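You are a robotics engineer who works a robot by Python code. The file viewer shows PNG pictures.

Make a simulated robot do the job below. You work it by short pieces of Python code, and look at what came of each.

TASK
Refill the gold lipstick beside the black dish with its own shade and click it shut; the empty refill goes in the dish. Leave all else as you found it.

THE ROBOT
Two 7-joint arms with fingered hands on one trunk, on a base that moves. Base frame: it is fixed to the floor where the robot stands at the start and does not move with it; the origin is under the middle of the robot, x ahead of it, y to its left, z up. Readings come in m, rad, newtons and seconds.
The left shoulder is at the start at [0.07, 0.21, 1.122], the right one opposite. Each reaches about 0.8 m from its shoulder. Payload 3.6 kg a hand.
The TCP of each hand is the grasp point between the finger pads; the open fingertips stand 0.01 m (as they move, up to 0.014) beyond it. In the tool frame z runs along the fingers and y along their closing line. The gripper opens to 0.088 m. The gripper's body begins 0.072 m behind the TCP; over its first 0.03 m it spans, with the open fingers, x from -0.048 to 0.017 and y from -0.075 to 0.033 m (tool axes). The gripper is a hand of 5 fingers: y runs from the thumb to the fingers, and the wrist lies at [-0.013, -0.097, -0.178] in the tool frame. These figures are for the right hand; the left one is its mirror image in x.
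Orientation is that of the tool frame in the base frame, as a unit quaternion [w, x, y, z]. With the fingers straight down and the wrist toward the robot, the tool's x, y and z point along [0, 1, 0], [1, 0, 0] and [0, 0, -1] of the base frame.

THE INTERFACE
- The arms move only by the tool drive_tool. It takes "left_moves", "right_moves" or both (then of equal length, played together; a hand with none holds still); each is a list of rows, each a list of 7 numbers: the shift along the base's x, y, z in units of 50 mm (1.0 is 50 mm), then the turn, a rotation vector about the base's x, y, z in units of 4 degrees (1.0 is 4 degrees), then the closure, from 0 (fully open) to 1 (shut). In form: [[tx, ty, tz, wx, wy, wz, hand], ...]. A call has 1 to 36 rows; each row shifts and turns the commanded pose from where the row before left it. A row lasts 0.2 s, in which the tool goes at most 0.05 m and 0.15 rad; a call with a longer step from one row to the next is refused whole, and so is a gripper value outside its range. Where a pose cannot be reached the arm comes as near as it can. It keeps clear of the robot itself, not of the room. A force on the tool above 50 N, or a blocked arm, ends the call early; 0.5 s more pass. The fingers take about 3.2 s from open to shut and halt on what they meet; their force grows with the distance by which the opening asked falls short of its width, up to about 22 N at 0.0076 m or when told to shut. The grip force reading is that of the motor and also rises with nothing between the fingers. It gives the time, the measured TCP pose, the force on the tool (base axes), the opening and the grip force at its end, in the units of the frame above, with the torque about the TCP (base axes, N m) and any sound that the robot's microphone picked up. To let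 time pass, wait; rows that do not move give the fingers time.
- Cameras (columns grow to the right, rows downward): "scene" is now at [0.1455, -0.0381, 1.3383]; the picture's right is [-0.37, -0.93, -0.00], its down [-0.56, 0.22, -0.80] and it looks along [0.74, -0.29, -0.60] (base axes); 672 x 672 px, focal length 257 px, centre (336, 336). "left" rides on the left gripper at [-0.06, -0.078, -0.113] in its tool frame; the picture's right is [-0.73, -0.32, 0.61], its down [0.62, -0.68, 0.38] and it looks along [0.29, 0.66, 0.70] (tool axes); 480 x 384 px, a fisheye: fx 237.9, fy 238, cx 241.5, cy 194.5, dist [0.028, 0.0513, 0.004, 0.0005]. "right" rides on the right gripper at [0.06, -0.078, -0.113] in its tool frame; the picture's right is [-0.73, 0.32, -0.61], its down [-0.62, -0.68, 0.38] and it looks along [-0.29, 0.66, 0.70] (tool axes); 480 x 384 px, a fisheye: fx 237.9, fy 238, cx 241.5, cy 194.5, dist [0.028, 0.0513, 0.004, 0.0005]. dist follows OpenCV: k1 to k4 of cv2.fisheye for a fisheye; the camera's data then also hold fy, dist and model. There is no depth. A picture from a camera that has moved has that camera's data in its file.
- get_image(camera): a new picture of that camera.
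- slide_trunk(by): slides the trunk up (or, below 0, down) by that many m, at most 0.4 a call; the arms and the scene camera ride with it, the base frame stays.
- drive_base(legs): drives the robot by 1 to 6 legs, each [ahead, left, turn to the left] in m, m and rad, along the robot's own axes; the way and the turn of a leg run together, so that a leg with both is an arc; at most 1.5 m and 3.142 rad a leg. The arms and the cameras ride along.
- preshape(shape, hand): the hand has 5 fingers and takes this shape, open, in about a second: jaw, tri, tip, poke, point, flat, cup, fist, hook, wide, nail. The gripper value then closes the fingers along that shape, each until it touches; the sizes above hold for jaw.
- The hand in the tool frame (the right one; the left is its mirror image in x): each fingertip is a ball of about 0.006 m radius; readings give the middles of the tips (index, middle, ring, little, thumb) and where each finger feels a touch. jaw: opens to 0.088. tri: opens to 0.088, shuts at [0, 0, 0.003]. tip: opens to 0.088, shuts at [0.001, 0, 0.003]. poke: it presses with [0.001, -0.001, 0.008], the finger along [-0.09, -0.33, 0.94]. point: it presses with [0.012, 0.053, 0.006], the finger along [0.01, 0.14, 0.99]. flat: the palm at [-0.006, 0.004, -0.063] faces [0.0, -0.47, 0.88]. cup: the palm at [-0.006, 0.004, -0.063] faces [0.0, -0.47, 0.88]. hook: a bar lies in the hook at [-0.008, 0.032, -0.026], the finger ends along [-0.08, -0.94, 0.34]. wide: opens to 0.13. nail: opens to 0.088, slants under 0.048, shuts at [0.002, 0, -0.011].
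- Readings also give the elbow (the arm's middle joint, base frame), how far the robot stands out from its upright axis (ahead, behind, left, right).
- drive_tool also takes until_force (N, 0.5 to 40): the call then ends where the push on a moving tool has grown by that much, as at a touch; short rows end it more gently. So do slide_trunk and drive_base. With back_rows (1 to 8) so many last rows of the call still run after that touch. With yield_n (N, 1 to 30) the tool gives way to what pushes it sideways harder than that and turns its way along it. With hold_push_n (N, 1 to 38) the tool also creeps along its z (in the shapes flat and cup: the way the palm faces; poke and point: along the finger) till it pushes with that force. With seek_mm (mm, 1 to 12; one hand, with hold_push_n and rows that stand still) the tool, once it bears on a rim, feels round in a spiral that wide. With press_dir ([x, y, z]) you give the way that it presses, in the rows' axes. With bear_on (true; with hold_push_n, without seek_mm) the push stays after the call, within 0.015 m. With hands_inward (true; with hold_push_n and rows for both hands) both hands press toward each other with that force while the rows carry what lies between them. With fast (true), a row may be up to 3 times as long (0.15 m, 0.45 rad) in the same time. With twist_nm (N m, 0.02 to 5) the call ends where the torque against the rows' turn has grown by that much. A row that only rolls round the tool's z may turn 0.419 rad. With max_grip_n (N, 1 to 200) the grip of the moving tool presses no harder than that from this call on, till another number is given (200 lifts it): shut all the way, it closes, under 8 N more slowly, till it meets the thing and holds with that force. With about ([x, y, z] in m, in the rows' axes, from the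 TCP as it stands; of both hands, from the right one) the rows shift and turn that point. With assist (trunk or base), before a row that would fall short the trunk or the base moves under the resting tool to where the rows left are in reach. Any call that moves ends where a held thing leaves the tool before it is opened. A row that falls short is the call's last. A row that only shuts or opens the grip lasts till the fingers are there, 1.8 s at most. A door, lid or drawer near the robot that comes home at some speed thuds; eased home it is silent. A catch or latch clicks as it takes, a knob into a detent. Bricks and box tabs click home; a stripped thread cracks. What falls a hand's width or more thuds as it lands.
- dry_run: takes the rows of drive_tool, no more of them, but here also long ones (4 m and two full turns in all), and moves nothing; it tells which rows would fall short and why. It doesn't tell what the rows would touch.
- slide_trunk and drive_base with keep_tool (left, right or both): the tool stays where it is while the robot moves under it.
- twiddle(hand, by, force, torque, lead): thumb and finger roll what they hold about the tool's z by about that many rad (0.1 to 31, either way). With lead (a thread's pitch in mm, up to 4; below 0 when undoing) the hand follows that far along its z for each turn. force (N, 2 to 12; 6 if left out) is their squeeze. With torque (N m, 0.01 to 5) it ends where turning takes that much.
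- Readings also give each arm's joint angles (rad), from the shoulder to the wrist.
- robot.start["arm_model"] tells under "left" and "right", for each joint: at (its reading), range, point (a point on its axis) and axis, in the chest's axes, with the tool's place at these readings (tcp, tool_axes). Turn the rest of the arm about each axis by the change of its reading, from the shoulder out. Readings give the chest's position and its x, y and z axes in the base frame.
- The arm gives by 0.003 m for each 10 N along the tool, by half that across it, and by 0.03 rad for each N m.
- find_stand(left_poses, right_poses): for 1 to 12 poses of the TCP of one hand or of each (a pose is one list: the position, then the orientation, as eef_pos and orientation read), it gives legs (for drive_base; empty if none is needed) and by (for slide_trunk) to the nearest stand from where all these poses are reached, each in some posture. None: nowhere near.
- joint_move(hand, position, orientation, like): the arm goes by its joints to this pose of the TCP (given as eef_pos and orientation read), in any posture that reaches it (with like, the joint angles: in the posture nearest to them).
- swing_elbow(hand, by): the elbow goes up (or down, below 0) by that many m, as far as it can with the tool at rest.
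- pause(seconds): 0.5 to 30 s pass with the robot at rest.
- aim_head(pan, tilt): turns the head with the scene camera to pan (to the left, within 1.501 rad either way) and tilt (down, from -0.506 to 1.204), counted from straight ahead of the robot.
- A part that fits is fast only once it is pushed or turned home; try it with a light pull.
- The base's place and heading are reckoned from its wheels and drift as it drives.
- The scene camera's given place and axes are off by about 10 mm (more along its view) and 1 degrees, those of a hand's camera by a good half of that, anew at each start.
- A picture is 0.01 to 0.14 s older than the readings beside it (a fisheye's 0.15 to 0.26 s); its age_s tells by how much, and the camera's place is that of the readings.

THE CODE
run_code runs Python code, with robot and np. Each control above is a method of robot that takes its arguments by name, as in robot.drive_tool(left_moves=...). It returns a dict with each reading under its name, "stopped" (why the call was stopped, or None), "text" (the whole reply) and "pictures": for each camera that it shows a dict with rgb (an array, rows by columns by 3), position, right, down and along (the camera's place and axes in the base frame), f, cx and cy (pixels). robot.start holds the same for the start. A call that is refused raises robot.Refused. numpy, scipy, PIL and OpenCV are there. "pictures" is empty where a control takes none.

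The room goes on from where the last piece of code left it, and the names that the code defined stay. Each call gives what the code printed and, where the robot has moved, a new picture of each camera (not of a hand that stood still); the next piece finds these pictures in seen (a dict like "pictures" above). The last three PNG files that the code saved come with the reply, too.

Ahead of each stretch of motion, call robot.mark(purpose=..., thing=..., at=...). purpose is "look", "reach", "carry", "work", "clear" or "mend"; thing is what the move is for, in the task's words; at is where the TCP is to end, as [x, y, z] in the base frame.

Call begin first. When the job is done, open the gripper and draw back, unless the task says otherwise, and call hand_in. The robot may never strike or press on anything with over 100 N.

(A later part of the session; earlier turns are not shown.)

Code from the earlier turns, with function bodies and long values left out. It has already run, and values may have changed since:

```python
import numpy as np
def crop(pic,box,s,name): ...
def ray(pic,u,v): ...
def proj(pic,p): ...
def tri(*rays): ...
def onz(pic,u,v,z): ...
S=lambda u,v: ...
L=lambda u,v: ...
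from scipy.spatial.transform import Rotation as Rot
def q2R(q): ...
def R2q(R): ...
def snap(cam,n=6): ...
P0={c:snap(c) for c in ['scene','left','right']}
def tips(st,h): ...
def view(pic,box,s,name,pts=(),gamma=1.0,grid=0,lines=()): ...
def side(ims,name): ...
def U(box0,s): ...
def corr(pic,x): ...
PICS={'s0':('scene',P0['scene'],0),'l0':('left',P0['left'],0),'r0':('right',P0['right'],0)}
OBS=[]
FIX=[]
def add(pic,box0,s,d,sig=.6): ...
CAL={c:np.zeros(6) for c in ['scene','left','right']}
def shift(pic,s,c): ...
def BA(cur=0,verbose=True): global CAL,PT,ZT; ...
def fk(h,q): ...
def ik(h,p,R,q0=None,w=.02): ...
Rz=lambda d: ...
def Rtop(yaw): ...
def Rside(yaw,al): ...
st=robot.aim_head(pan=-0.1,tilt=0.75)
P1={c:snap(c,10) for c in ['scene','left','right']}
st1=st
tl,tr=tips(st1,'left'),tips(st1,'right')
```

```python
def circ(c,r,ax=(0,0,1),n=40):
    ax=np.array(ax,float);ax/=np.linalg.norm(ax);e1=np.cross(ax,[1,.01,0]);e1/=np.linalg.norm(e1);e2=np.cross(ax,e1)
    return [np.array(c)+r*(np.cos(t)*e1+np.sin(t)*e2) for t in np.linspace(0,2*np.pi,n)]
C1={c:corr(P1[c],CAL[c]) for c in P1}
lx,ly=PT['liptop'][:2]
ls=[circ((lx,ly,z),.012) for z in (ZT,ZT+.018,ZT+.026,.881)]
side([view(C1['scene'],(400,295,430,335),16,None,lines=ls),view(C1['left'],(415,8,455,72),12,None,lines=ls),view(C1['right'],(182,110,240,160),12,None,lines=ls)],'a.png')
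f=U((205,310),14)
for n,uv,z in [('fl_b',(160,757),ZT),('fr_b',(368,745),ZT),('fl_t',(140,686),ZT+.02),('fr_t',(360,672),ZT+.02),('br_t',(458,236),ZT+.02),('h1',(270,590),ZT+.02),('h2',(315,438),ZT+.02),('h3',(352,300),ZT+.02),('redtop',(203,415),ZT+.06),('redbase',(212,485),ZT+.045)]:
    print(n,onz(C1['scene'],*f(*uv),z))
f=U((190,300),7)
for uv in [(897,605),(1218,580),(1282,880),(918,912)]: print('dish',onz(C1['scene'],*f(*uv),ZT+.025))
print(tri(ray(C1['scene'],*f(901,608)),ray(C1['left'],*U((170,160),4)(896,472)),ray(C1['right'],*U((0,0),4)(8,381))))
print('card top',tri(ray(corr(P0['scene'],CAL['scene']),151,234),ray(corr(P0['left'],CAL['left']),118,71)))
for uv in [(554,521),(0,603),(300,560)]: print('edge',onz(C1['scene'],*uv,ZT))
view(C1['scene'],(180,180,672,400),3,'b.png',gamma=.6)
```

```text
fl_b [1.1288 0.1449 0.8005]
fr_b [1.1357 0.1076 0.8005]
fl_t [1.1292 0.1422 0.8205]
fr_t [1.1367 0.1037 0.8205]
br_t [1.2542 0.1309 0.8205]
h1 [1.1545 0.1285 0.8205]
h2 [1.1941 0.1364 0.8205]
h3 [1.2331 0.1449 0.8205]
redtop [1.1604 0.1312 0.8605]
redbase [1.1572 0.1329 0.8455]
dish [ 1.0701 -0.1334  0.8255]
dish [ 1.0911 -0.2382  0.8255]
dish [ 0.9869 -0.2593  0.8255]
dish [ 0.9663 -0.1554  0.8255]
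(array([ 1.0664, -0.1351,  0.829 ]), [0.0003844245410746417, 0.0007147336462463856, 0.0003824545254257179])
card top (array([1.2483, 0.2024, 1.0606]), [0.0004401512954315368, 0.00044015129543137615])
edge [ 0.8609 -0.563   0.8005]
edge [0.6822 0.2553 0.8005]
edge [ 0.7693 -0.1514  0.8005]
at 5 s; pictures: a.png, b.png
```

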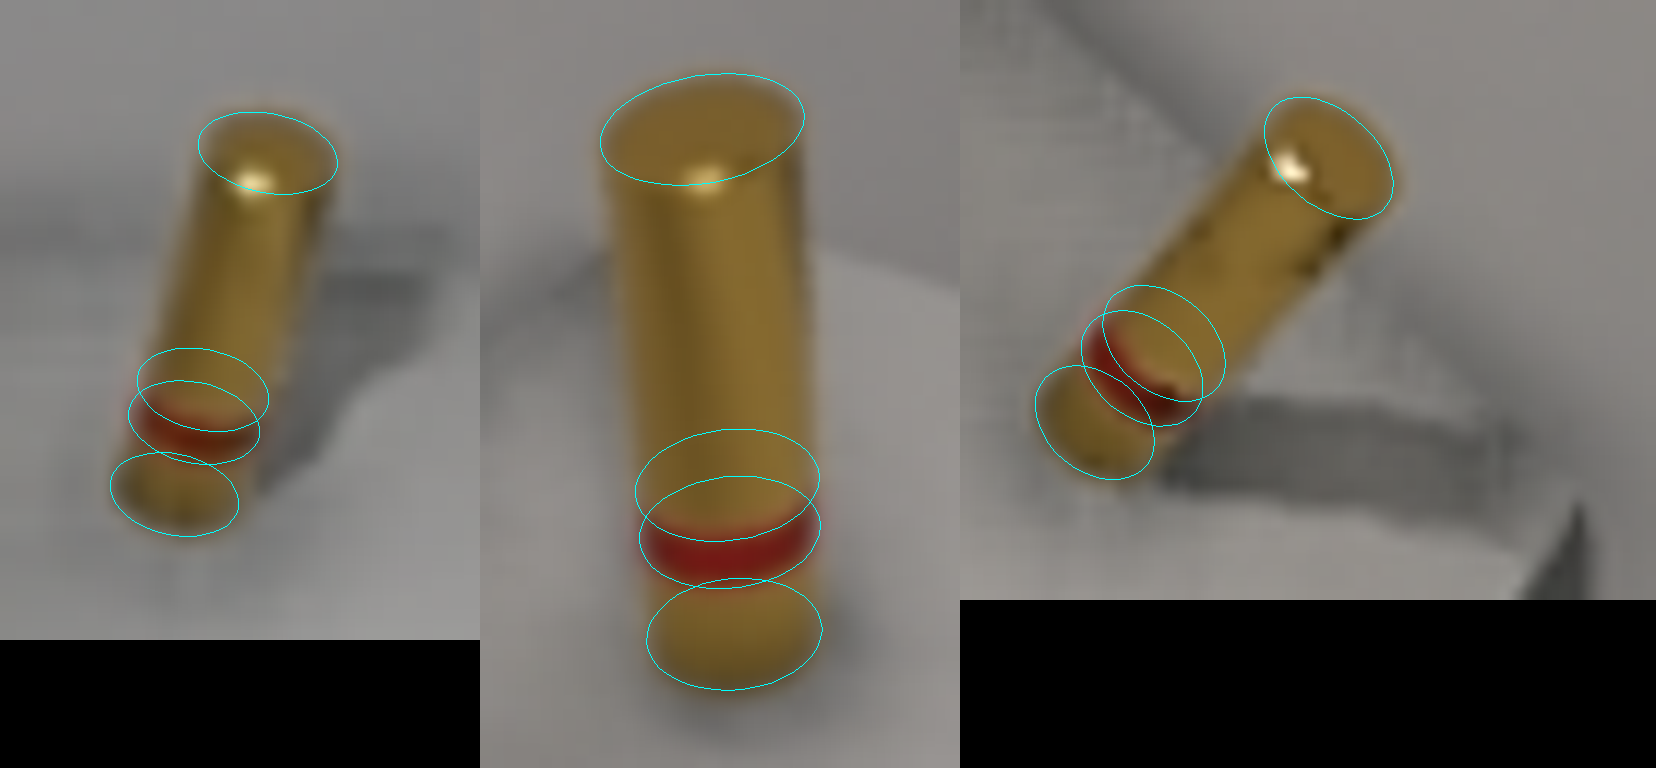

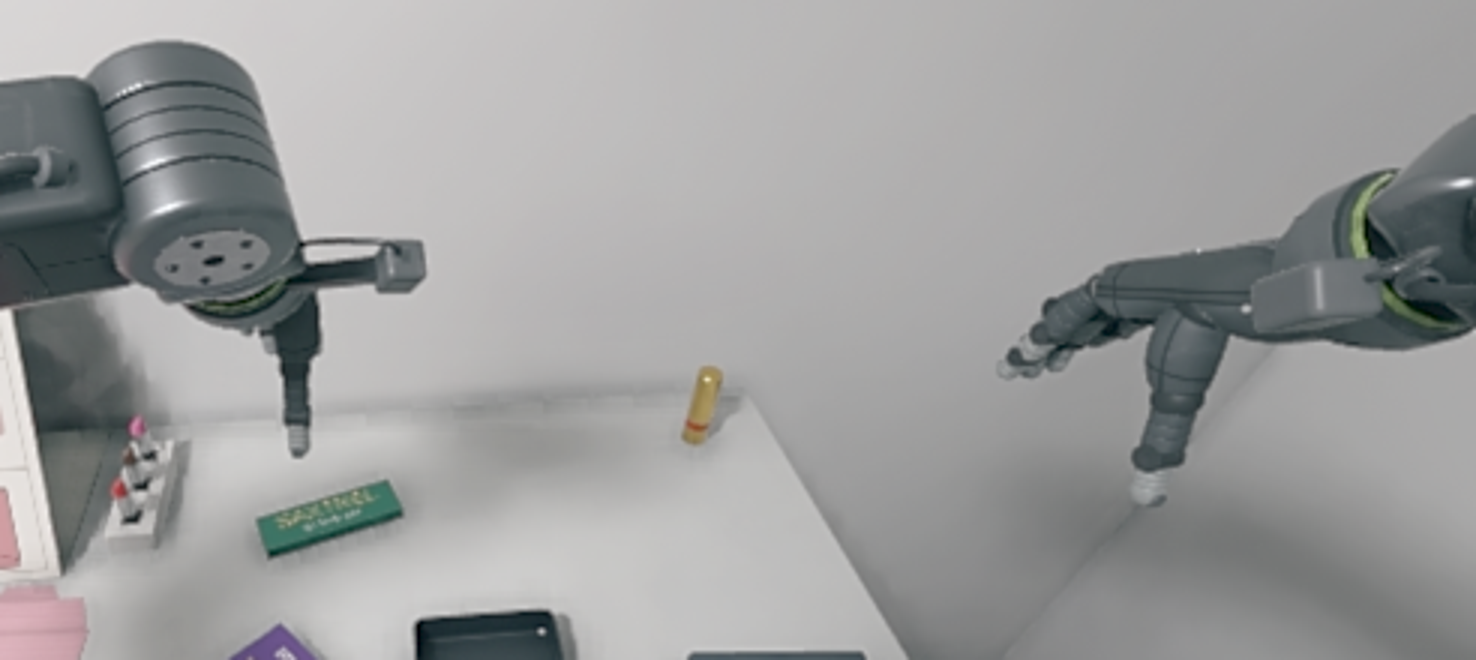

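```python
robot.mark(purpose='reach',thing='base of the gold lipstick',at=[1.335,-0.376,0.82])
st=robot.preshape(shape='tri',hand='right'); print(st['text'])
p=corr(snap('scene'),CAL['scene'])
view(p,(495,220,672,360),7,'a.png',tips(st,'right'),gamma=.6)
```

```text
time: 6.0
left_eef_pos: [1.0996, -0.0656, 1.018]
left_orientation: [-0.002, 0.63, 0.776, 0.0]
left_ft_force: [-0.2, 1.3, -0.9]
left_ft_torque: [-0.01, -0.01, 0.03]
left_gripper_width: 0.0875
left_gripper_force: 0.0
left_shape: jaw
left_fingertips: [[-0.0053, 0.0488, 0.0021], [0.0084, 0.0504, 0.0038], [0.0228, 0.049, 0.0001], [0.0358, 0.0478, -0.0165], [-0.0006, -0.0503, 0.0017]]
left_joint angles: [1.819, 0.489, -1.634, 1.796, 1.168, -1.414, 1.351]
left_elbow: [0.8439, 0.168, 1.1906]
right_eef_pos: [1.0666, -0.4945, 1.0584]
right_orientation: [-0.002, 0.632, 0.775, 0.0]
right_ft_force: [-0.5, 0.3, -0.4]
right_ft_torque: [-0.02, -0.01, -0.01]
right_gripper_width: 0.0864
right_gripper_force: 0.0
right_shape: tri
right_fingertips: [[0.0068, 0.0495, 0.0022], [-0.0076, 0.05, 0.0028], [-0.0215, -0.0066, -0.0421], [-0.0309, -0.0068, -0.0481], [-0.0005, -0.0498, 0.0014]]
right_joint angles: [0.791, 1.581, -0.377, 2.159, -1.693, 1.372, -2.543]
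right_elbow: [0.7661, -0.7065, 1.1365]
trunk travel left (down, up): [-0.658, 0.282]
robot x, y, heading: [0.5721, -0.2184, 0.208]
stands out: [0.615, 0.267, 0.387, 0.583]
chest position: [0.5714, -0.2202, 1.1214]
chest axes: [[0.9792, 0.2029, -0.0024], [-0.2029, 0.9792, 0.0011], [0.0026, -0.0006, 1.0]]
head pan, tilt: [-0.101, 0.749]
at 6 s; pictures: scene, a.png
```

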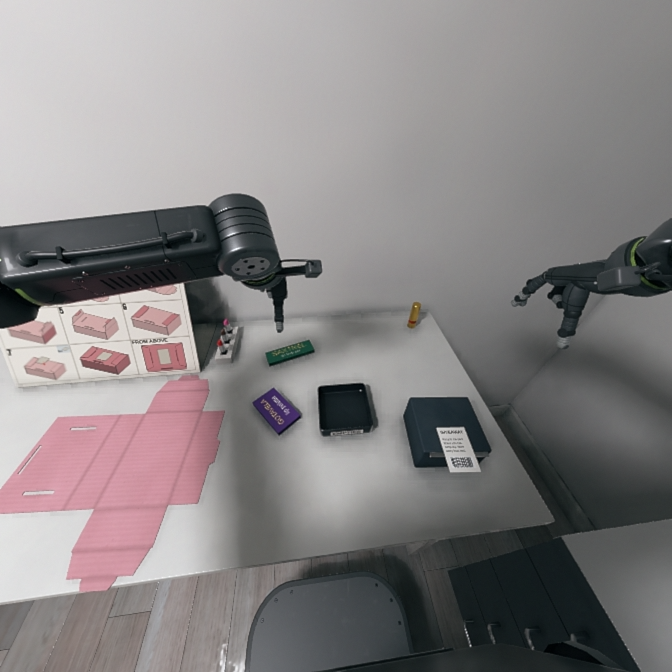

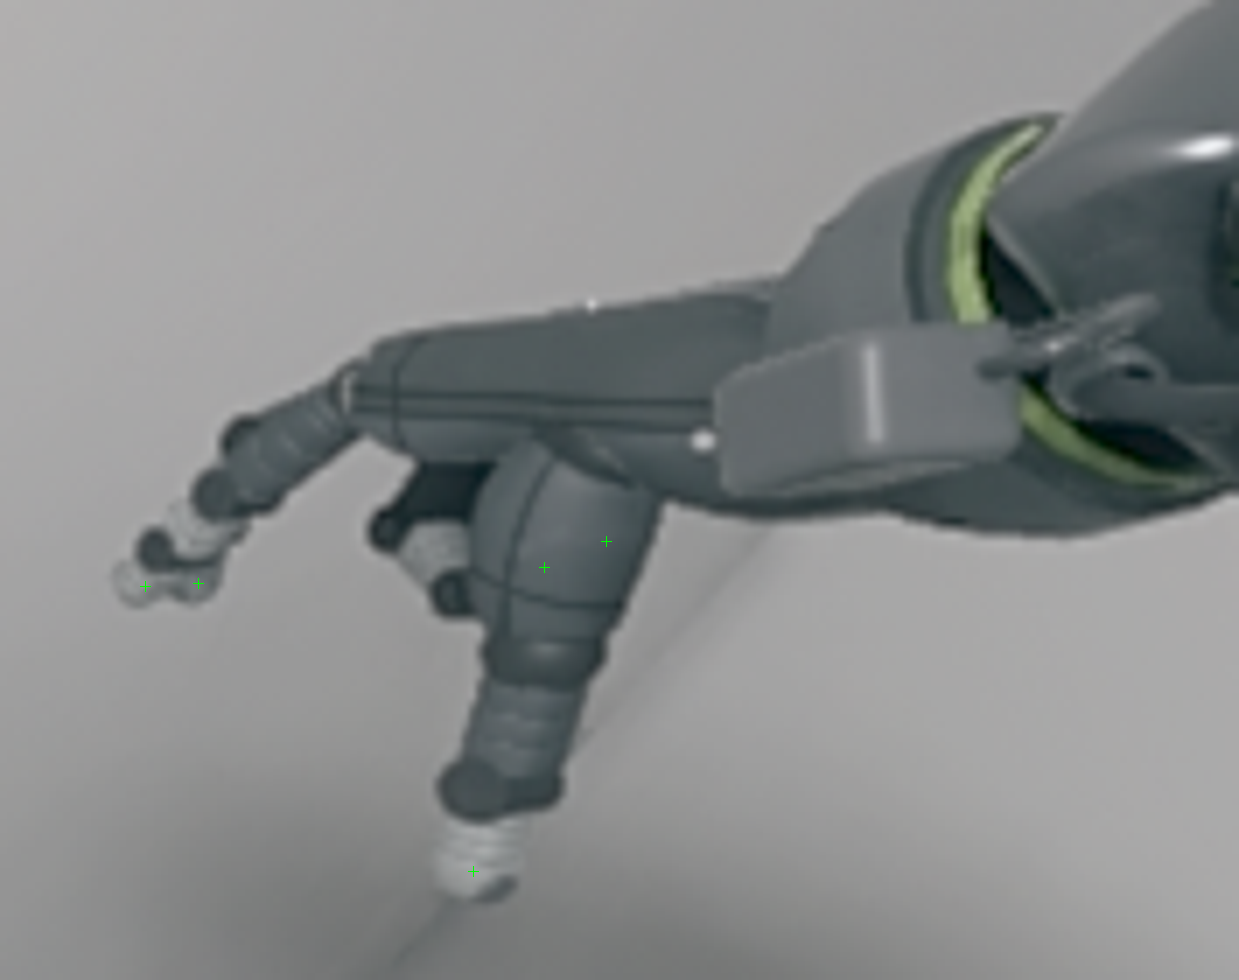

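```python
Rt=q2R(st['right_orientation']); pt=np.array(st['right_eef_pos'])
f=U((495,220),7)
def onx(pic,uv,x):
    o,d=ray(pic,*uv); o=Rt.T@(o-pt); d=Rt.T@d; return o+d*(x-o[0])/d[0]
for n,uv,x in [('ringPIP',(388,527),-.025),('ringDIP',(450,595),-.023),('iDIP',(155,548),.011),('iPIP',(215,495),.014),('mPIP',(240,440),-.008),('iMCP',(360,395),.015),('tIP',(500,790),0),('tMCP',(545,650),0),('tCMC',(575,500),0),('flange',(970,220),.025)]:
    print(n,onx(p,f(*uv),x))
print('view dir',Rt.T@ray(p,*f(388,527))[1])
pr=corr(snap('right'),CAL['right'])
view(pr,(180,120,400,350),5,'a.png',tips(st,'right'),gamma=.6)
```

```text
ringPIP [-0.025   0.0308 -0.0261]
ringDIP [-0.023   0.0074 -0.0245]
iDIP [ 0.011   0.0489 -0.0098]
iPIP [ 0.014   0.0393 -0.0313]
mPIP [-0.008   0.0619 -0.0304]
iMCP [ 0.015   0.0207 -0.068 ]
tIP [ 0.     -0.0434 -0.0156]
tMCP [ 0.     -0.0324 -0.0425]
tCMC [ 0.     -0.0186 -0.0678]
flange [ 0.025  -0.0579 -0.1435]
view dir [-0.6988  0.5676  0.4353]
at 6 s; pictures: a.png
```

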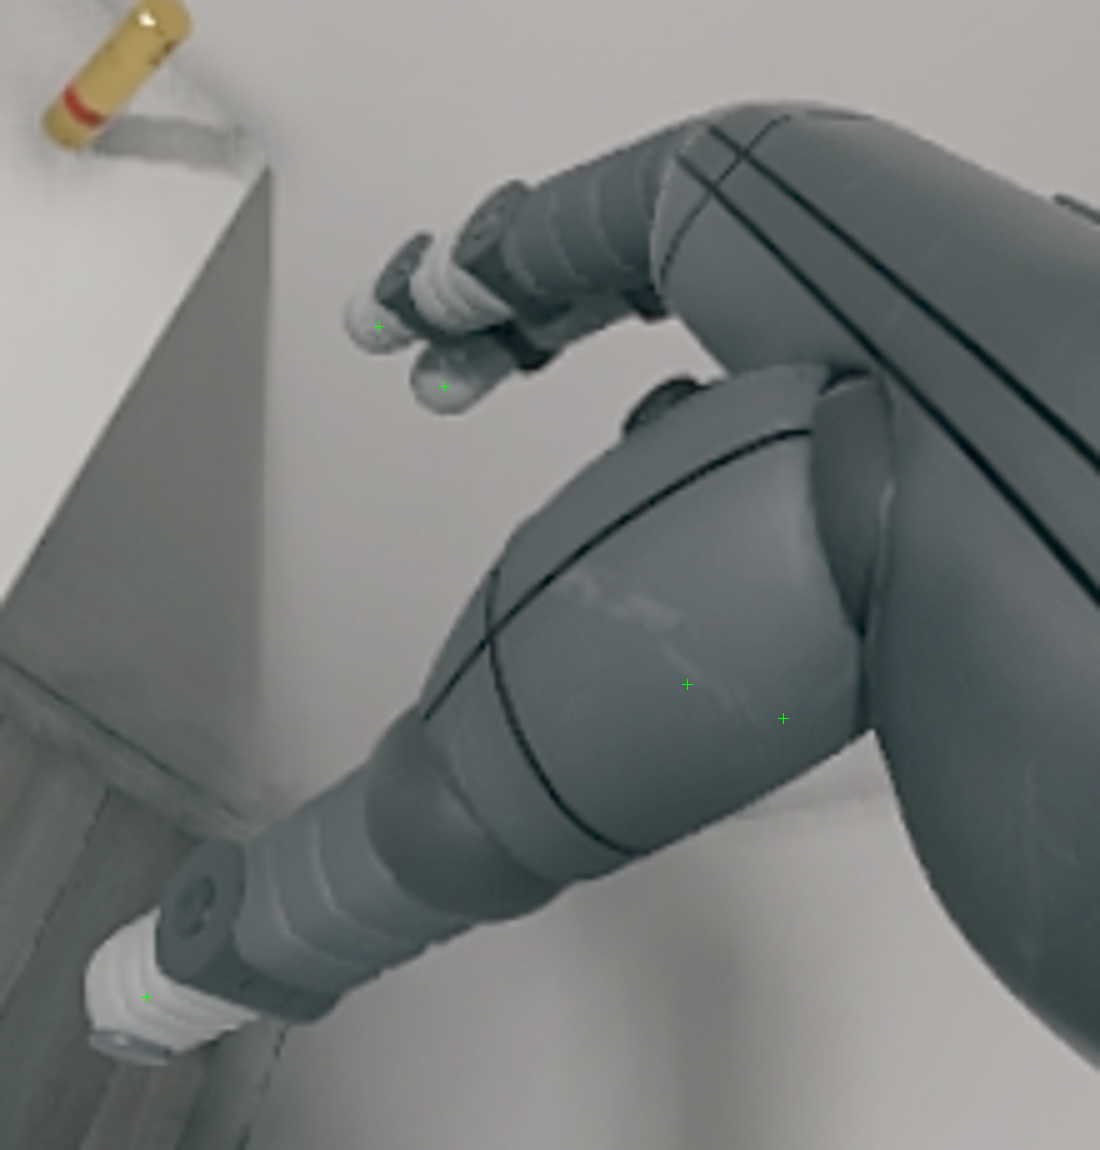

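```python
def handmodel(h,g):
    k=(g-.015)/.035
    ch=[[((.008,.022,-.064),.011),((.008,.034+.012*k,-.027),.008),((.007,g+.008-.008*k,-.008),.007),((.007,g,.003),.006)],
        [((-.009,.024,-.062),.011),((-.009,.04+.014*k,-.027),.008),((-.008,g+.01-.005*k,-.008),.007),((-.0075,g,.003),.006)],
        [((-.024,.022,-.064),.011),((-.025,.031,-.026),.008),((-.023,.007,-.0245),.007),((-.0215,-.0066,-.042),.006)],
        [((-.038,.015,-.068),.010),((-.038,.022,-.036),.007),((-.034,.004,-.034),.007),((-.031,-.007,-.048),.006)],
        [((0,-.025,-.075),.019),((0,-.03,-.042),.012),((0,-g-.006+.012*k,-.015),.009),((0,-g,.002),.007)]]
    for x in (.006,-.013,-.034): ch.append([((x,.018,-.068),.014),((x*.7-.004,-.05,-.11),.02)])
    ch.append([((-.013,-.06,-.128),.038),((-.013,-.097,-.178),.058)])
    ch.append([((.06,-.085,-.12),.022),((.02,-.085,-.15),.015)])
    S=[]
    for c in ch:
        for (a,ra),(b,rb) in zip(c[:-1],c[1:]):
            for t in np.linspace(0,1,5): S.append(np.r_[np.array(a)*(1-t)+np.array(b)*t,ra*(1-t)+rb*t])
    S=np.array(S)
    if h=='left': S[:,0]*=-1
    return S
def hw(h,p,R,g):
    S=handmodel(h,g).copy(); S[:,:3]=S[:,:3]@R.T+p; return S
def clear(A,B):
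    D=np.linalg.norm(A[:,None,:3]-B[None,:,:3],axis=2)-A[:,None,3]-B[None,:,3]
    i,j=np.unravel_index(D.argmin(),D.shape); return D.min(),i,j
for al in (35,40):
    A=hw('right',np.array([0,0,.018]),Rside(0,al),.018); print(al,'low',(A[:,2]-A[:,3]).min())
    for dy in range(-60,-280,-15):
        o=[]
        for tilt in (0,15,30,45):
            # tilt the left hand away from the right one
            Rl=Rot.from_rotvec(np.radians(tilt)*np.array([0,1,0])).as_matrix()@Rtop(dy)
            B=hw('left',np.array([0,0,.047]),Rl,.022)
            c=clear(A,B); c2=clear(A[90:],B[90:]); o.append('%5.1f(%d,%d) %5.1f'%(c[0]*1e3,c[1],c[2],c2[0]*1e3))
        print(dy,' | '.join(o))
```

```text
35 low 0.0005209740256559665
-60   0.3(68,74)   3.1 |   2.2(67,74)  22.1 |   1.7(8,14)  41.7 |  -0.6(13,29)  67.2
-75  -4.5(95,95)  -4.5 |   1.4(8,14)  10.1 |   1.5(7,14)  35.6 |  -0.6(12,29)  63.6
-90 -12.7(95,95) -12.7 |   1.0(7,14)  12.3 |   1.8(9,29)  40.8 |   0.1(9,29)  69.0
-105  -0.4(95,95)  -0.4 |   1.7(8,29)  27.4 |   1.3(8,29)  55.2 |   1.1(8,29)  81.8
-120  -1.4(2,9)  21.3 |   0.7(7,29)  48.6 |   1.7(7,29)  74.8 |   2.9(7,29)  99.3
-135  -2.0(3,24)  45.0 |   1.5(3,27)  71.6 |   3.7(6,29)  96.4 |   4.9(73,74) 119.0
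-150  -4.2(2,23)  68.3 |   0.8(2,24)  94.3 |   4.1(3,29) 118.1 |   5.8(74,74) 139.2
-165  -4.5(1,22)  90.2 |   1.8(1,24) 115.6 |   5.8(2,28) 138.5 |   8.0(74,74) 158.1
-180  -4.6(75,21) 102.7 |   4.3(75,23) 124.4 |   9.2(2,29) 145.0 |   8.1(14,74) 163.6
-195  -3.8(76,19) 108.4 |   4.1(66,14) 128.8 |   7.5(66,14) 148.6 |   3.6(14,74) 166.7
-210  -1.3(75,34) 111.5 |   1.8(67,14) 130.6 |   4.9(14,74) 149.6 |   0.5(14,74) 167.3
-225  -1.3(62,22) 112.1 |   2.0(67,14) 129.8 |   3.5(13,74) 147.9 |  -0.3(13,74) 165.4
-240  -0.7(66,27) 110.1 |   2.5(67,29) 126.3 |   2.6(11,74) 143.7 |  -0.1(11,74) 161.0
-255  -0.6(67,29) 105.5 |   1.5(67,29) 120.4 |   2.0(9,74) 137.1 |   0.8(9,74) 154.2
-270   1.5(68,29)  98.5 |   1.8(8,74) 112.1 |   1.8(8,74) 128.2 |   1.9(8,74) 145.5
40 low 0.004326303847548046
-60  -6.7(95,91)  -6.7 |  -0.1(67,74)  18.4 |   0.6(8,14)  33.2 |  -0.5(8,14)  56.6
-75  -5.2(96,95)  -5.2 |   0.1(7,14)   2.9 |   0.2(7,14)  25.0 |  -0.9(11,29)  52.2
-90 -17.3(95,95) -17.3 |   0.1(6,14)   1.8 |   1.2(9,29)  29.2 |  -0.5(8,29)  57.4
-105 -10.3(95,95) -10.3 |  -0.3(3,12)  16.0 |   0.4(8,29)  43.7 |   0.0(7,29)  70.6
-120  -4.8(2,8)  10.3 |  -0.8(2,9)  37.3 |   0.7(7,29)  63.8 |   1.7(6,29)  88.9
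-135  -5.1(1,7)  33.6 |  -1.3(3,26)  60.4 |   1.3(3,28)  85.9 |   3.1(3,29) 109.3
-150  -7.8(2,23)  56.8 |  -2.9(2,24)  83.3 |   1.6(2,27) 107.9 |   4.4(3,29) 130.0
-165  -9.9(75,19)  78.8 |  -1.8(1,23) 104.9 |   3.2(2,28) 128.7 |   6.0(2,29) 149.7
-180  -9.0(75,19)  93.6 |  -0.7(75,22) 115.1 |   6.5(75,24) 136.1 |   8.3(14,74) 155.5
-195  -9.4(76,19) 100.0 |   1.6(76,21) 120.0 |   5.2(66,14) 140.0 |   3.8(14,74) 158.8
-210  -6.0(60,19) 103.9 |  -0.2(67,14) 122.4 |   2.8(66,14) 141.3 |   0.8(14,74) 159.5
-225  -5.8(62,22) 105.3 |  -0.3(67,14) 122.1 |   1.9(67,14) 140.1 |  -0.1(13,74) 157.7
-240  -5.2(76,49) 104.1 |   0.4(66,28) 119.2 |   2.2(11,74) 136.2 |  -0.5(11,74) 153.4
-255  -2.7(67,29) 100.4 |  -0.7(67,29) 113.8 |   1.2(8,74) 129.8 |  -0.2(8,74) 146.8
-270  -0.4(68,29)  94.3 |   0.8(7,74) 106.1 |   0.7(7,74) 121.2 |   0.7(7,74) 138.0
at 6 s; pictures: none, as the robot has not moved
```

```python
def Rleft(yaw,tilt): # lean about the closing line; tilt>0 takes the wrist toward the little finger's side
    return Rtop(yaw)@Rot.from_rotvec([0,-np.radians(tilt),0]).as_matrix()
print(Rleft(0,30)@np.array([0,0,-1]))
for hz in (.047,.055):
    A=hw('right',np.array([0,0,.017]),Rside(0,40),.018); print(hz,'low',(A[:,2]-A[:,3]).min())
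    for dy in range(-30,-300,-15):
        o=[]
        for tilt in (-20,0,10,20,30,45):
            B=hw('left',np.array([0,0,hz]),Rleft(dy,tilt),.019)
            c=clear(A[:90],B[:90]); c2=clear(A[90:],B[90:]); o.append('%5.1f %5.0f'%(c[0]*1e3,c2[0]*1e3))
        print('%4d'%dy,' | '.join(o))
```

```text
[0.    0.5   0.866]
0.047 low 0.0033263038475480483
 -30   1.3    22 |   2.8    -4 |   3.0   -17 |   3.2   -23 |   2.9   -20 |   1.7    -9
 -45   0.7     7 |   0.8    -9 |   0.9   -11 |   1.0    -6 |   1.1     1 |   1.4    -2
 -60   1.2    -7 |   1.0    -6 |   1.0     2 |   1.0     1 |   1.0     1 |   1.0    15
 -75   1.1   -30 |   2.2    -4 |   2.5    -6 |   2.4    -0 |   2.3    13 |   2.4    36
 -90  -0.4   -29 |   1.6   -16 |   2.4    -5 |   3.3    11 |   3.0    30 |   1.4    58
-105  -4.3   -19 |  -0.7   -10 |   0.5     9 |   1.4    29 |   0.5    49 |  -0.5    78
-120  -7.1    -5 |  -2.7    11 |  -1.3    28 |  -0.4    48 |  -0.9    68 |  -2.6    97
-135  -8.9    19 |  -3.2    34 |  -3.2    49 |  -3.8    67 |  -4.2    86 |  -4.9   113
-150  -6.3    39 |  -5.6    57 |  -6.7    70 |  -7.4    85 |  -7.6   102 | -10.5   127
-165  -7.0    55 |  -8.4    79 |  -8.7    89 | -10.3   102 | -11.5   116 | -14.9   139
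-180  -7.2    69 |  -7.8    94 | -11.6   106 | -14.3   116 | -16.1   128 | -13.9   147
-195  -2.9    82 |  -8.2   100 | -11.2   112 | -13.1   124 | -15.8   136 | -17.8   148
-210  -2.8    93 |  -5.3   104 | -10.9   113 | -14.1   122 | -18.7   130 | -16.4   135
-225  -0.8   101 |  -5.0   105 | -10.0   111 | -18.1   118 | -13.6   117 | -17.2   118
-240   1.3   107 |  -4.5   104 | -12.6   106 | -15.7   105 | -18.0   101 | -18.6    98
-255   1.3   110 |  -2.0   101 |  -8.3    99 | -14.1    90 | -17.9    83 | -20.7    75
-270   2.9   111 |   0.5    95 |  -8.3    86 | -15.8    73 | -21.5    63 | -25.5    50
-285   2.1   109 |   2.1    86 |  -3.0    71 | -11.3    56 | -17.2    42 | -22.0    24
0.055 low 0.0033263038475480483
 -30   5.3    28 |   7.1     2 |   7.2   -10 |   7.4   -17 |   7.1   -15 |   6.3    -1
 -45   5.9    13 |   5.9    -2 |   5.9    -5 |   6.0    -1 |   6.1     7 |   6.3     4
 -60   6.5    -3 |   6.3     1 |   6.2     7 |   6.2     8 |   6.3     8 |   6.4    20
 -75   7.1   -25 |   8.1     2 |   8.1     2 |   8.0     7 |   7.9    19 |   7.9    40
 -90   4.0   -25 |   5.8    -8 |   6.3     2 |   6.6    17 |   7.2    34 |   7.4    61
-105   0.5   -17 |   3.4    -3 |   4.5    14 |   5.3    33 |   6.0    53 |   5.2    81
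-120  -2.2    -4 |   1.2    15 |   2.3    33 |   3.1    52 |   4.0    71 |   3.4    99
-135  -4.6    19 |   0.6    37 |   1.5    53 |   1.2    70 |   0.2    88 |  -1.7   115
-150  -4.0    42 |  -0.9    59 |  -1.8    73 |  -2.8    88 |  -3.6   104 |  -5.5   129
-165  -2.7    57 |  -3.7    81 |  -3.8    91 |  -5.3   104 |  -7.3   118 |  -9.3   140
-180  -3.4    71 |  -3.7    96 |  -6.6   108 |  -9.1   118 | -10.8   130 | -13.6   149
-195   0.7    84 |  -4.9   102 |  -7.2   113 | -10.3   125 | -12.9   137 | -17.0   150
-210   1.6    95 |  -2.4   106 |  -6.7   114 | -12.6   123 | -16.6   133 | -17.1   136
-225   3.4   103 |  -2.6   107 |  -7.7   112 | -11.1   119 | -16.5   120 | -16.5   120
-240   5.6   109 |   0.8   106 |  -7.0   108 | -14.7   108 | -17.2   104 | -22.9   100
-255   6.7   112 |   2.8   103 |  -4.1   101 | -12.0    94 | -16.1    86 | -18.0    77
-270   8.5   113 |   6.4    97 |  -2.6    90 | -11.5    78 | -18.5    66 | -24.3    53
-285   7.1   111 |   7.4    88 |   1.5    76 |  -6.4    61 | -13.7    46 | -21.4    28
at 6 s; pictures: none, as the robot has not moved
```

```python
HD=np.degrees(np.arctan2(st['chest axes'][0][1],st['chest axes'][0][0])); CH=np.array(st['chest position']); print(HD)
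def W(X,Y,z): p=Rz(HD)@np.array([X,Y,0])+CH; p[2]=z; return p
def Wi(p): q=Rz(-HD)@(np.array(p)-CH); q[2]=p[2]; return q
def pose(h,s=None):
    s=s or st; return np.array(s[h+'_eef_pos']),q2R(s[h+'_orientation'])
from scipy.spatial.transform import Slerp
from scipy.interpolate import PchipInterpolator
GR={'left':0.,'right':0.}
def plan(h,wps,n=None,g=None,start=None,v=.04,w=.13,ease=True):
    # wps: list of (p,R[,grip]); one flowing path through them
    p0,R0=start or pose(h)
    ps=[p0]+[np.array(a[0],float) for a in wps]; Rs=[R0]+[a[1] for a in wps]
    gs=[GR[h]]
    for a in wps: gs.append(a[2] if len(a)>2 else gs[-1])
    t=[0]
    for i in range(1,len(ps)):
        t.append(t[-1]+max(np.linalg.norm(ps[i]-ps[i-1])/v,np.linalg.norm(Rot.from_matrix(Rs[i]@Rs[i-1].T).as_rotvec())/w,abs(gs[i]-gs[i-1])*14,.5))
    T=t[-1]; n=n or int(np.ceil(T))+(2 if ease else 0)
    sp=np.ones(n)
    if ease and n>=5: sp[0]=sp[-1]=.35; sp[1]=sp[-2]=.72
    s=np.clip(np.r_[0,np.cumsum(sp)]/sp.sum()*T,0,T)
    Pp=PchipInterpolator(t,np.array(ps))(s); RR=Slerp(t,Rot.from_matrix(Rs))(s); G=np.interp(s,t,gs)
    return [[float(x) for x in np.r_[(Pp[i+1]-Pp[i])/.05,np.degrees((RR[i+1]*RR[i].inv()).as_rotvec())/4,G[i+1]]] for i in range(n)]
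def show(h=None):
    for h in ([h] if h else ['left','right']):
        print(h,'pos',st[h+'_eef_pos'],'F',st[h+'_ft_force'],'T',st[h+'_ft_torque'],'w',st[h+'_gripper_width'],'gf',st[h+'_gripper_force'],'q',st[h+'_joint angles'],'elb',Wi(st[h+'_elbow']))
    known=('time','left_e','right_e','left_o','right_o','left_ft','right_ft','left_gr','right_gr','left_sh','right_sh','left_fingertips','right_fingertips','left_j','right_j','trunk','robot x','stands','chest a','head')
    print('stopped:',st['stopped'],[l for l in st['text'].split('\n') if not l.startswith(known)])
def run(h,rows,**kw):
    global st
    st=robot.drive_tool(**{h+'_moves':rows},**kw); GR[h]=rows[-1][6]; show(h); return st
LIP0=np.array([lx,ly,ZT]); print(Wi(LIP0),[Wi(PT[k]) for k in ('bxtop','bxtop2','bx1_t','bx3_t','gB','gC')])
RG=Rside(HD+60,40)
pg=LIP0+[0,0,.0155]-RG@np.array([0,0,.003])
pre=pg-RG[:,2]*.06+[0,0,.015]
rows=plan('right',[(pre,RG,.3)]); print(len(rows),pre)
r=robot.dry_run(right_moves=rows); print(r)
Rc=np.array(st['chest axes']).T
q=np.array(st['right_joint angles']); p,R=pose('right')
for row in rows:
    p=p+np.array(row[:3])*.05; R=Rot.from_rotvec(np.radians(row[3:6])*4).as_matrix()@R
    q,e,er,pts=ik('right',Rc.T@(p-CH),Rc.T@R,q); print(q.round(2),round(e,4),(pts[3]+[0,0,CH[2]]).round(3),(pts[5]+[0,0,CH[2]]).round(3))
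```

```text
11.706588361583483
[ 0.7162 -0.3079  0.8005] [array([ 0.4271, -0.1978,  0.8734]), array([ 0.4166, -0.315 ,  0.8726]), array([ 0.3213, -0.1896,  0.8009]), array([ 0.3133, -0.3074,  0.8006]), array([0.6745, 0.0009, 0.8121]), array([ 0.6365, -0.0125,  0.811 ])]
11 [ 1.3201 -0.4222  0.8715]
{'stopped': None, 'text': 'every row is in reach\nright fingertips at the last pose, as now bent (base frame): [[1.367, -0.43, 0.877], [1.365, -0.438, 0.866], [1.298, -0.462, 0.884], [1.293, -0.472, 0.88], [1.271, -0.404, 0.872]]', 'every row is in reach': '', 'right fingertips at the last pose, as now bent (base frame)': [[1.367, -0.43, 0.877], [1.365, -0.438, 0.866], [1.298, -0.462, 0.884], [1.293, -0.472, 0.88], [1.271, -0.404, 0.872]], 'pictures': {}}
[ 0.87  1.56 -0.49  2.12 -1.72  1.33 -2.53] 0.0002 [ 0.097 -0.516  1.13 ] [ 0.34  -0.385  1.229]
[ 1.01  1.53 -0.7   2.08 -1.75  1.26 -2.49] 0.0001 [ 0.106 -0.515  1.124] [ 0.357 -0.392  1.211]
[ 1.13  1.49 -0.9   2.   -1.78  1.14 -2.42] 0.0 [ 0.119 -0.513  1.118] [ 0.38  -0.4    1.185]
[ 1.2   1.44 -1.06  1.92 -1.8   1.01 -2.36] 0.0 [ 0.133 -0.51   1.113] [ 0.403 -0.407  1.159]
[ 1.23  1.39 -1.16  1.83 -1.81  0.89 -2.3 ] 0.0 [ 0.149 -0.506  1.106] [ 0.425 -0.413  1.131]
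[ 1.23  1.32 -1.23  1.72 -1.81  0.77 -2.25] 0.0 [ 0.166 -0.5    1.098] [ 0.447 -0.418  1.102]
[ 1.21  1.25 -1.27  1.6  -1.79  0.65 -2.21] 0.0 [ 0.185 -0.492  1.087] [ 0.469 -0.422  1.072]
[ 1.18  1.17 -1.3   1.47 -1.75  0.54 -2.2 ] 0.0 [ 0.205 -0.48   1.075] [ 0.491 -0.425  1.042]
[ 1.14  1.07 -1.3   1.32 -1.67  0.44 -2.23] 0.0 [ 0.227 -0.465  1.059] [ 0.513 -0.426  1.011]
[ 1.1   0.99 -1.26  1.2  -1.58  0.39 -2.3 ] 0.0 [ 0.242 -0.45   1.044] [ 0.529 -0.426  0.989]
[ 1.07  0.94 -1.21  1.13 -1.53  0.38 -2.35] 0.0001 [ 0.249 -0.441  1.034] [ 0.536 -0.426  0.978]
at 6 s; pictures: scene
```

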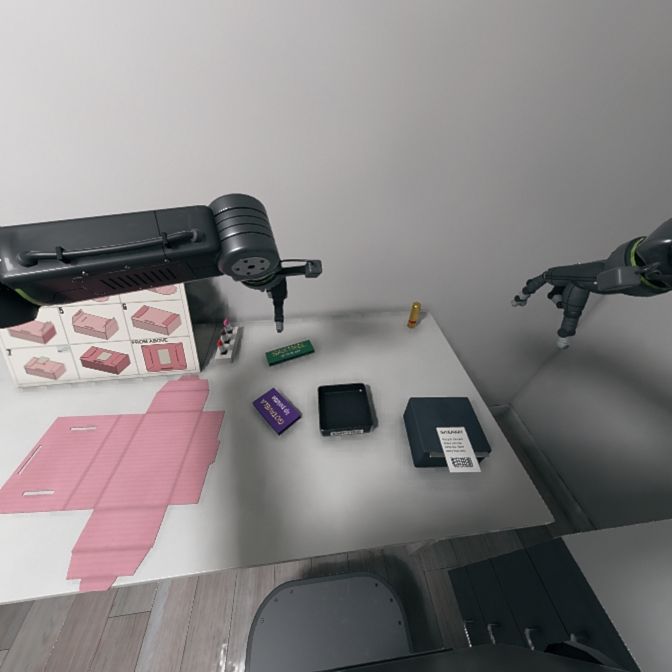

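```python
robot.mark(purpose='reach',thing='base of the gold lipstick',at=[float(a) for a in pg])
run('right',rows)
P2={c:snap(c,8) for c in ['scene','left','right']}; st2=st
C2={c:corr(P2[c],CAL[c]) for c in P2}
def around(pic,p,hw_,s,name=None,**kw):
    u,v=proj(pic,p); b=(int(u-hw_),int(v-hw_),int(u+hw_),int(v+hw_)); print('box',b,'s',s); return view(pic,b,s,name,**kw)
ls=[circ((lx,ly,z),.012) for z in (ZT,ZT+.018,ZT+.024,.881)]
around(C2['right'],LIP0+[0,0,.045],70,8,'a.png',lines=ls,pts=tips(st,'right'))
around(C2['right'],LIP0+[0,0,.045],70,8,'b.png')
```

```text
right pos [1.3202, -0.421, 0.874] F [0.7, -0.5, 0.7] T [0.01, 0.02, 0.01] w 0.0629 gf 0.1 q [0.737, 0.78, -0.513, 1.176, -1.936, 0.668, -2.396] elb [ 0.2378 -0.4151  0.9683]
stopped: None ["right joints allow a turn about the tool's z of: [1.396, -0.175]", 'chest position: [0.573, -0.2198, 1.1224]']
box (121, 180, 261, 320) s 8
box (121, 180, 261, 320) s 8
at 10 s; pictures: scene, right, a.png, b.png
```

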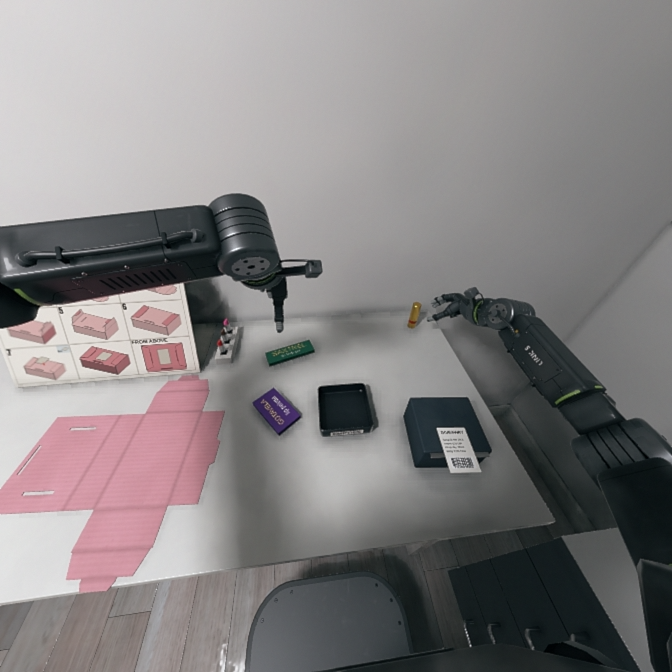

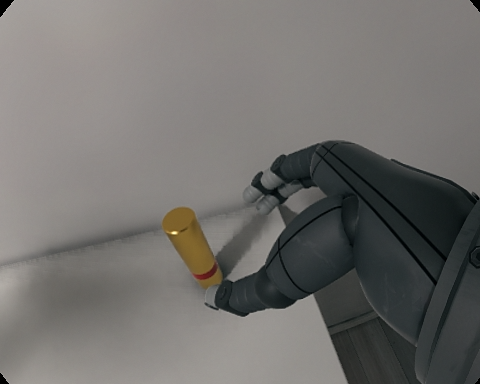

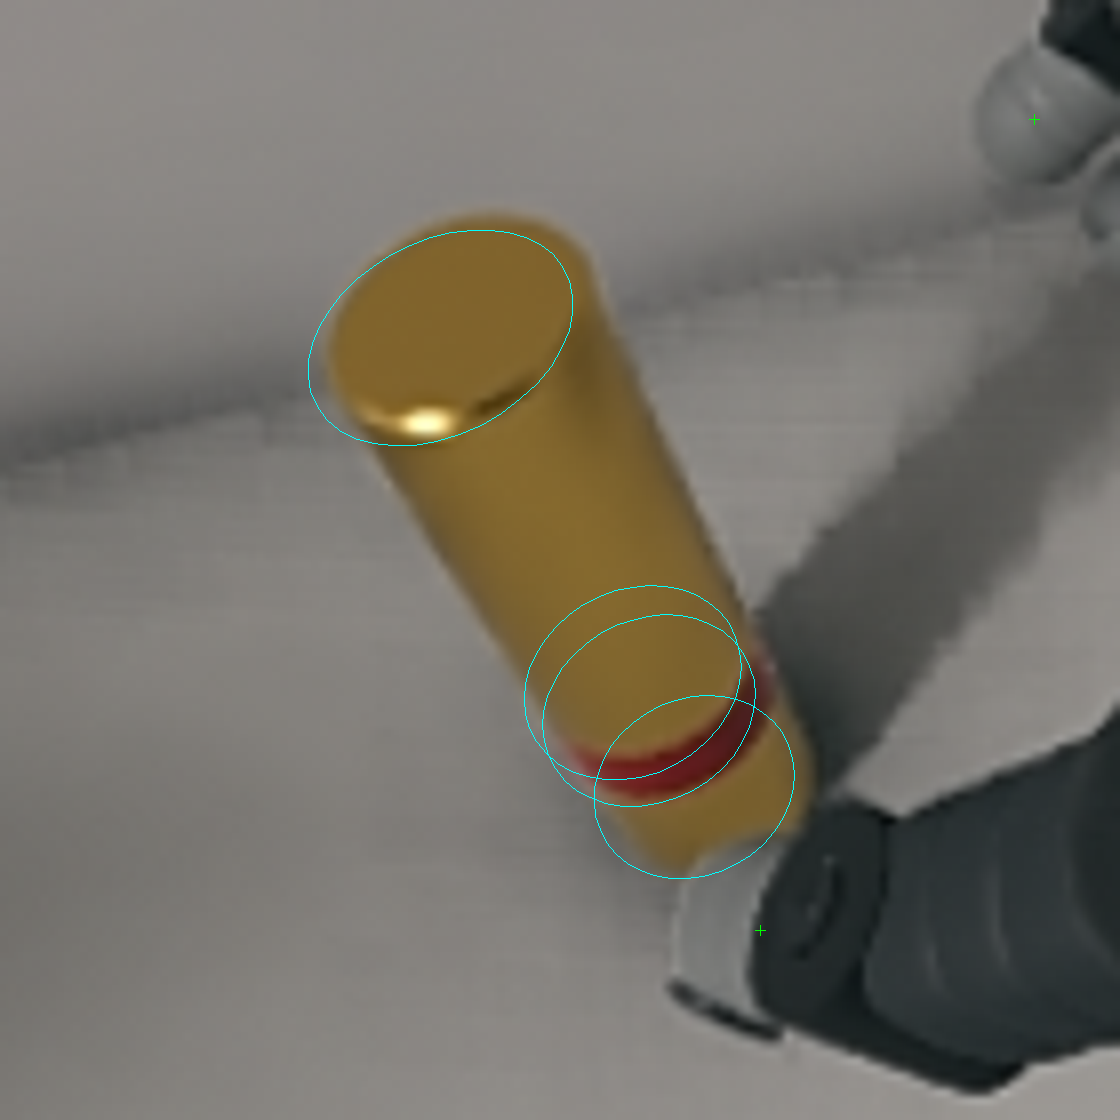

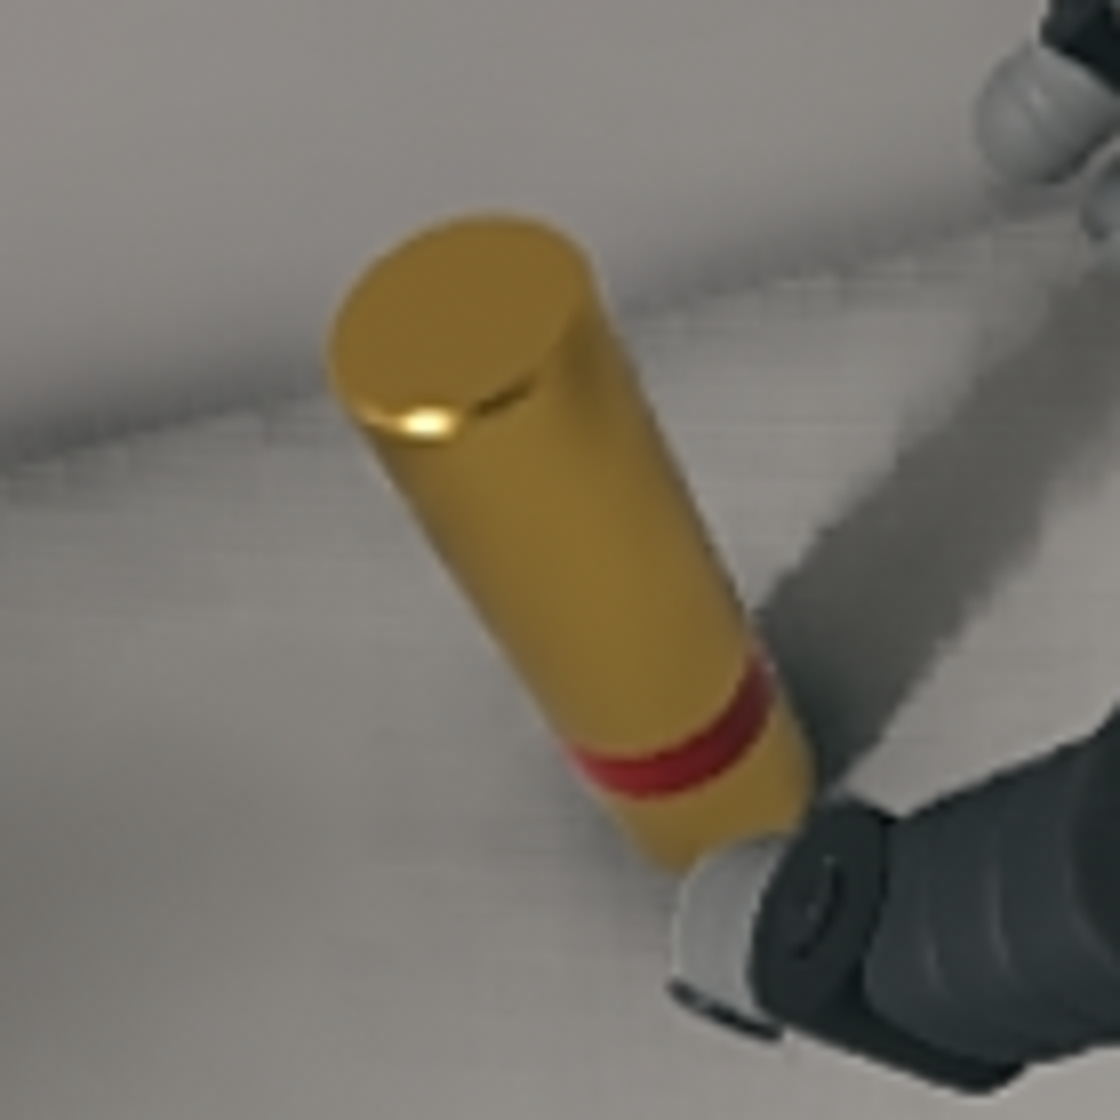

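```python
PICS.update({'s2':('scene',P2['scene'],1),'l2':('left',P2['left'],1),'r2':('right',P2['right'],1)})
OBS[:]=[o for o in OBS if o[1] not in('cbr_t',)]
add('r2',(121,180),8,dict(liptop=(463,322)),.5)
FIX.append(('r2',tips(st,'right')[0],U((121,180),8)(1040,118),.7))
BA(cur=1,verbose=False); print(PT['liptop'])
lx,ly,lz=PT['liptop']
C2={c:corr(P2[c],CAL[c]) for c in P2}
ls=[circ((lx,ly,z),.012) for z in (ZT,ZT+.018,ZT+.025,lz)]
a=around(C2['right'],LIP0+[0,0,.045],70,6,None,lines=ls,pts=tips(st,'right'))
b=view(C2['scene'],(400,280,470,340),10,None,lines=ls,pts=tips(st,'right'),gamma=.7)
side([a,b],'a.png')
print(st['right_fingertips'], st['right_orientation'],R2q(RG))
```

```text
ZT 0.7988387824987382 0.002194606213477228 stands [ 0.0025 -0.0033  0.0086]
scene [ 0.0077 -0.0036  0.0162 -0.0178  0.0067 -0.0016] [0.0022 0.0013 0.0011 0.002  0.0036 0.002 ]
left [ 0.0047  0.004   0.0118 -0.0054  0.0075 -0.0056] [0.0009 0.0009 0.0017 0.0029 0.0038 0.0021]
right [ 0.     -0.0006  0.004  -0.0039 -0.0043 -0.0049] [0.0007 0.0006 0.002  0.0027 0.0025 0.002 ]
bad s0 leg_f [-2.0698  0.7056]
badfix l0 (190.1, 198.9) [0.6971 2.5454]
badfix r0 (269.9, 196.1) [ 0.237  -2.4722]
badfix s1 (514.9285714285714, 302.92857142857144) [1.8531 0.2086]
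[ 1.3372 -0.3774  0.8796]
box (121, 180, 261, 320) s 6
[[0.007, 0.0372, 0.0027], [-0.0069, 0.0363, 0.0031], [-0.0211, -0.0062, -0.0454], [-0.0314, -0.0068, -0.0522], [0.0004, -0.0373, 0.0026]] [-0.245, 0.735, 0.532, 0.342] [-0.24753251973496856, 0.7345800116810568, 0.530835201622809, 0.3425402849744651]
at 10 s; pictures: a.png
```

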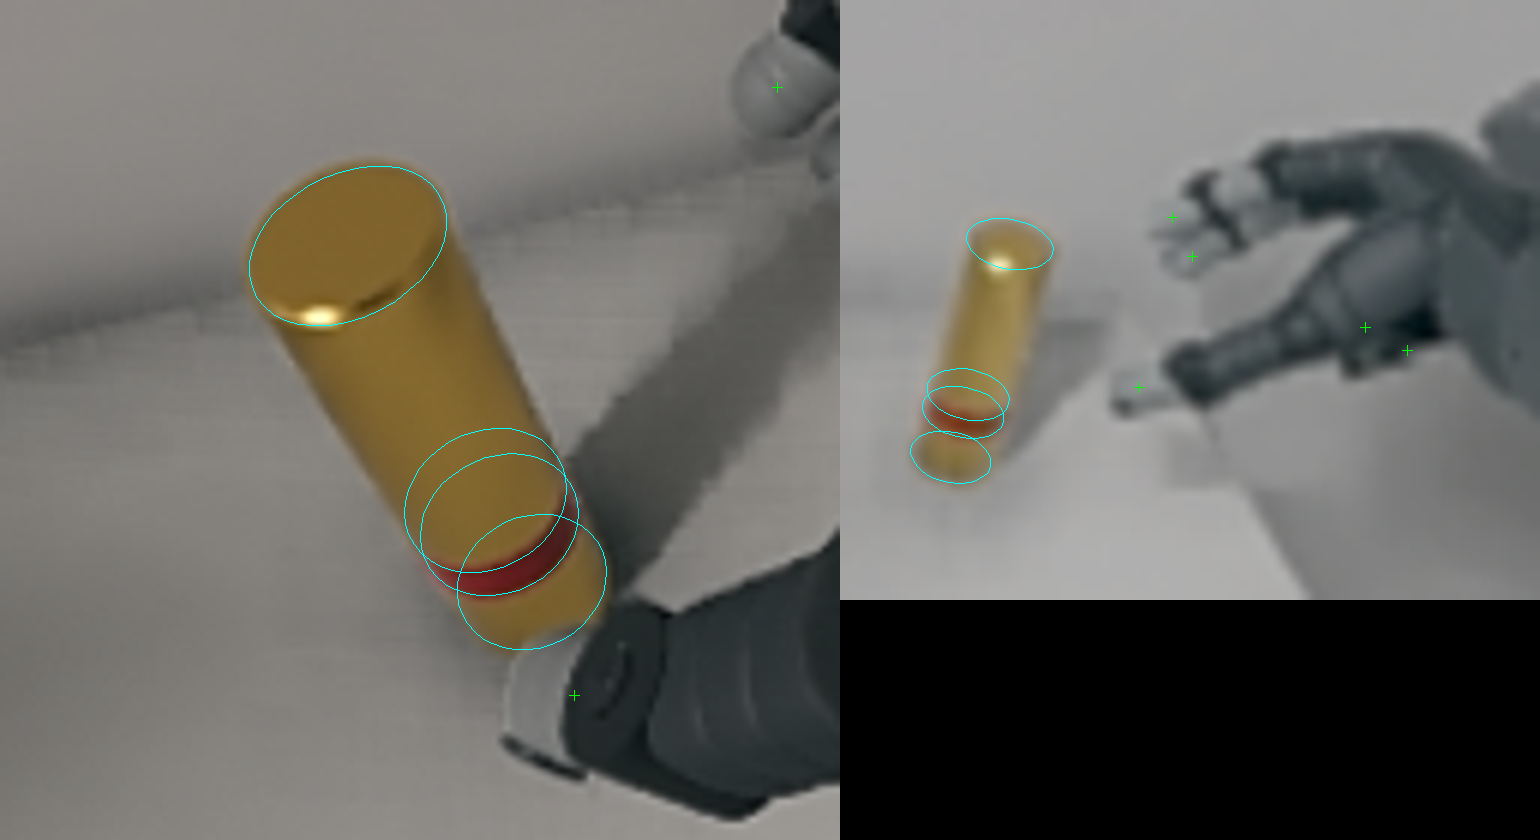

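```python
LIP0=np.array([lx,ly,ZT])
pg=LIP0+[0,0,.0175]-RG@np.array([0,0,.003])
rows=plan('right',[(pg,RG,.55)],v=.018); print(pg,len(rows))
run('right',rows)
P3={c:snap(c,8) for c in ['scene','left','right']}; st3=st
C3={c:corr(P3[c],CAL[c]) for c in P3}
a=around(C3['right'],LIP0+[0,0,.04],90,5,None,lines=ls,pts=tips(st,'right'),gamma=.7)
b=view(C3['left'],(400,5,480,85),10,None,lines=ls,pts=tips(st,'right'),gamma=.7)
side([a,b],'a.png')
around(C3['scene'],LIP0+[0,0,.03],30,14,'b.png',lines=ls,pts=tips(st,'right'),gamma=.7)
print(tips(st,'right')-LIP0)
```

```text
[ 1.3364 -0.3796  0.8183] 6
right pos [1.3349, -0.3784, 0.8174] F [0.5, 0.2, 0.5] T [-0.04, 0.0, 0.0] w 0.0394 gf 0.0 q [0.764, 0.621, -0.564, 0.977, -1.93, 0.552, -2.503] elb [ 0.2653 -0.376   0.9548]
stopped: None ["right joints allow a turn about the tool's z of: [1.222, 0.0]", 'chest position: [0.5731, -0.2195, 1.1224]']
box (143, 125, 323, 305) s 5
box (382, 287, 442, 347) s 14
[[ 0.0241 -0.0028  0.0224]
 [ 0.0215 -0.0117  0.0113]
 [-0.0225 -0.046   0.0328]
 [-0.0275 -0.0561  0.0278]
 [-0.0271  0.0084  0.0176]]
at 11 s; pictures: scene, right, a.png, b.png
```

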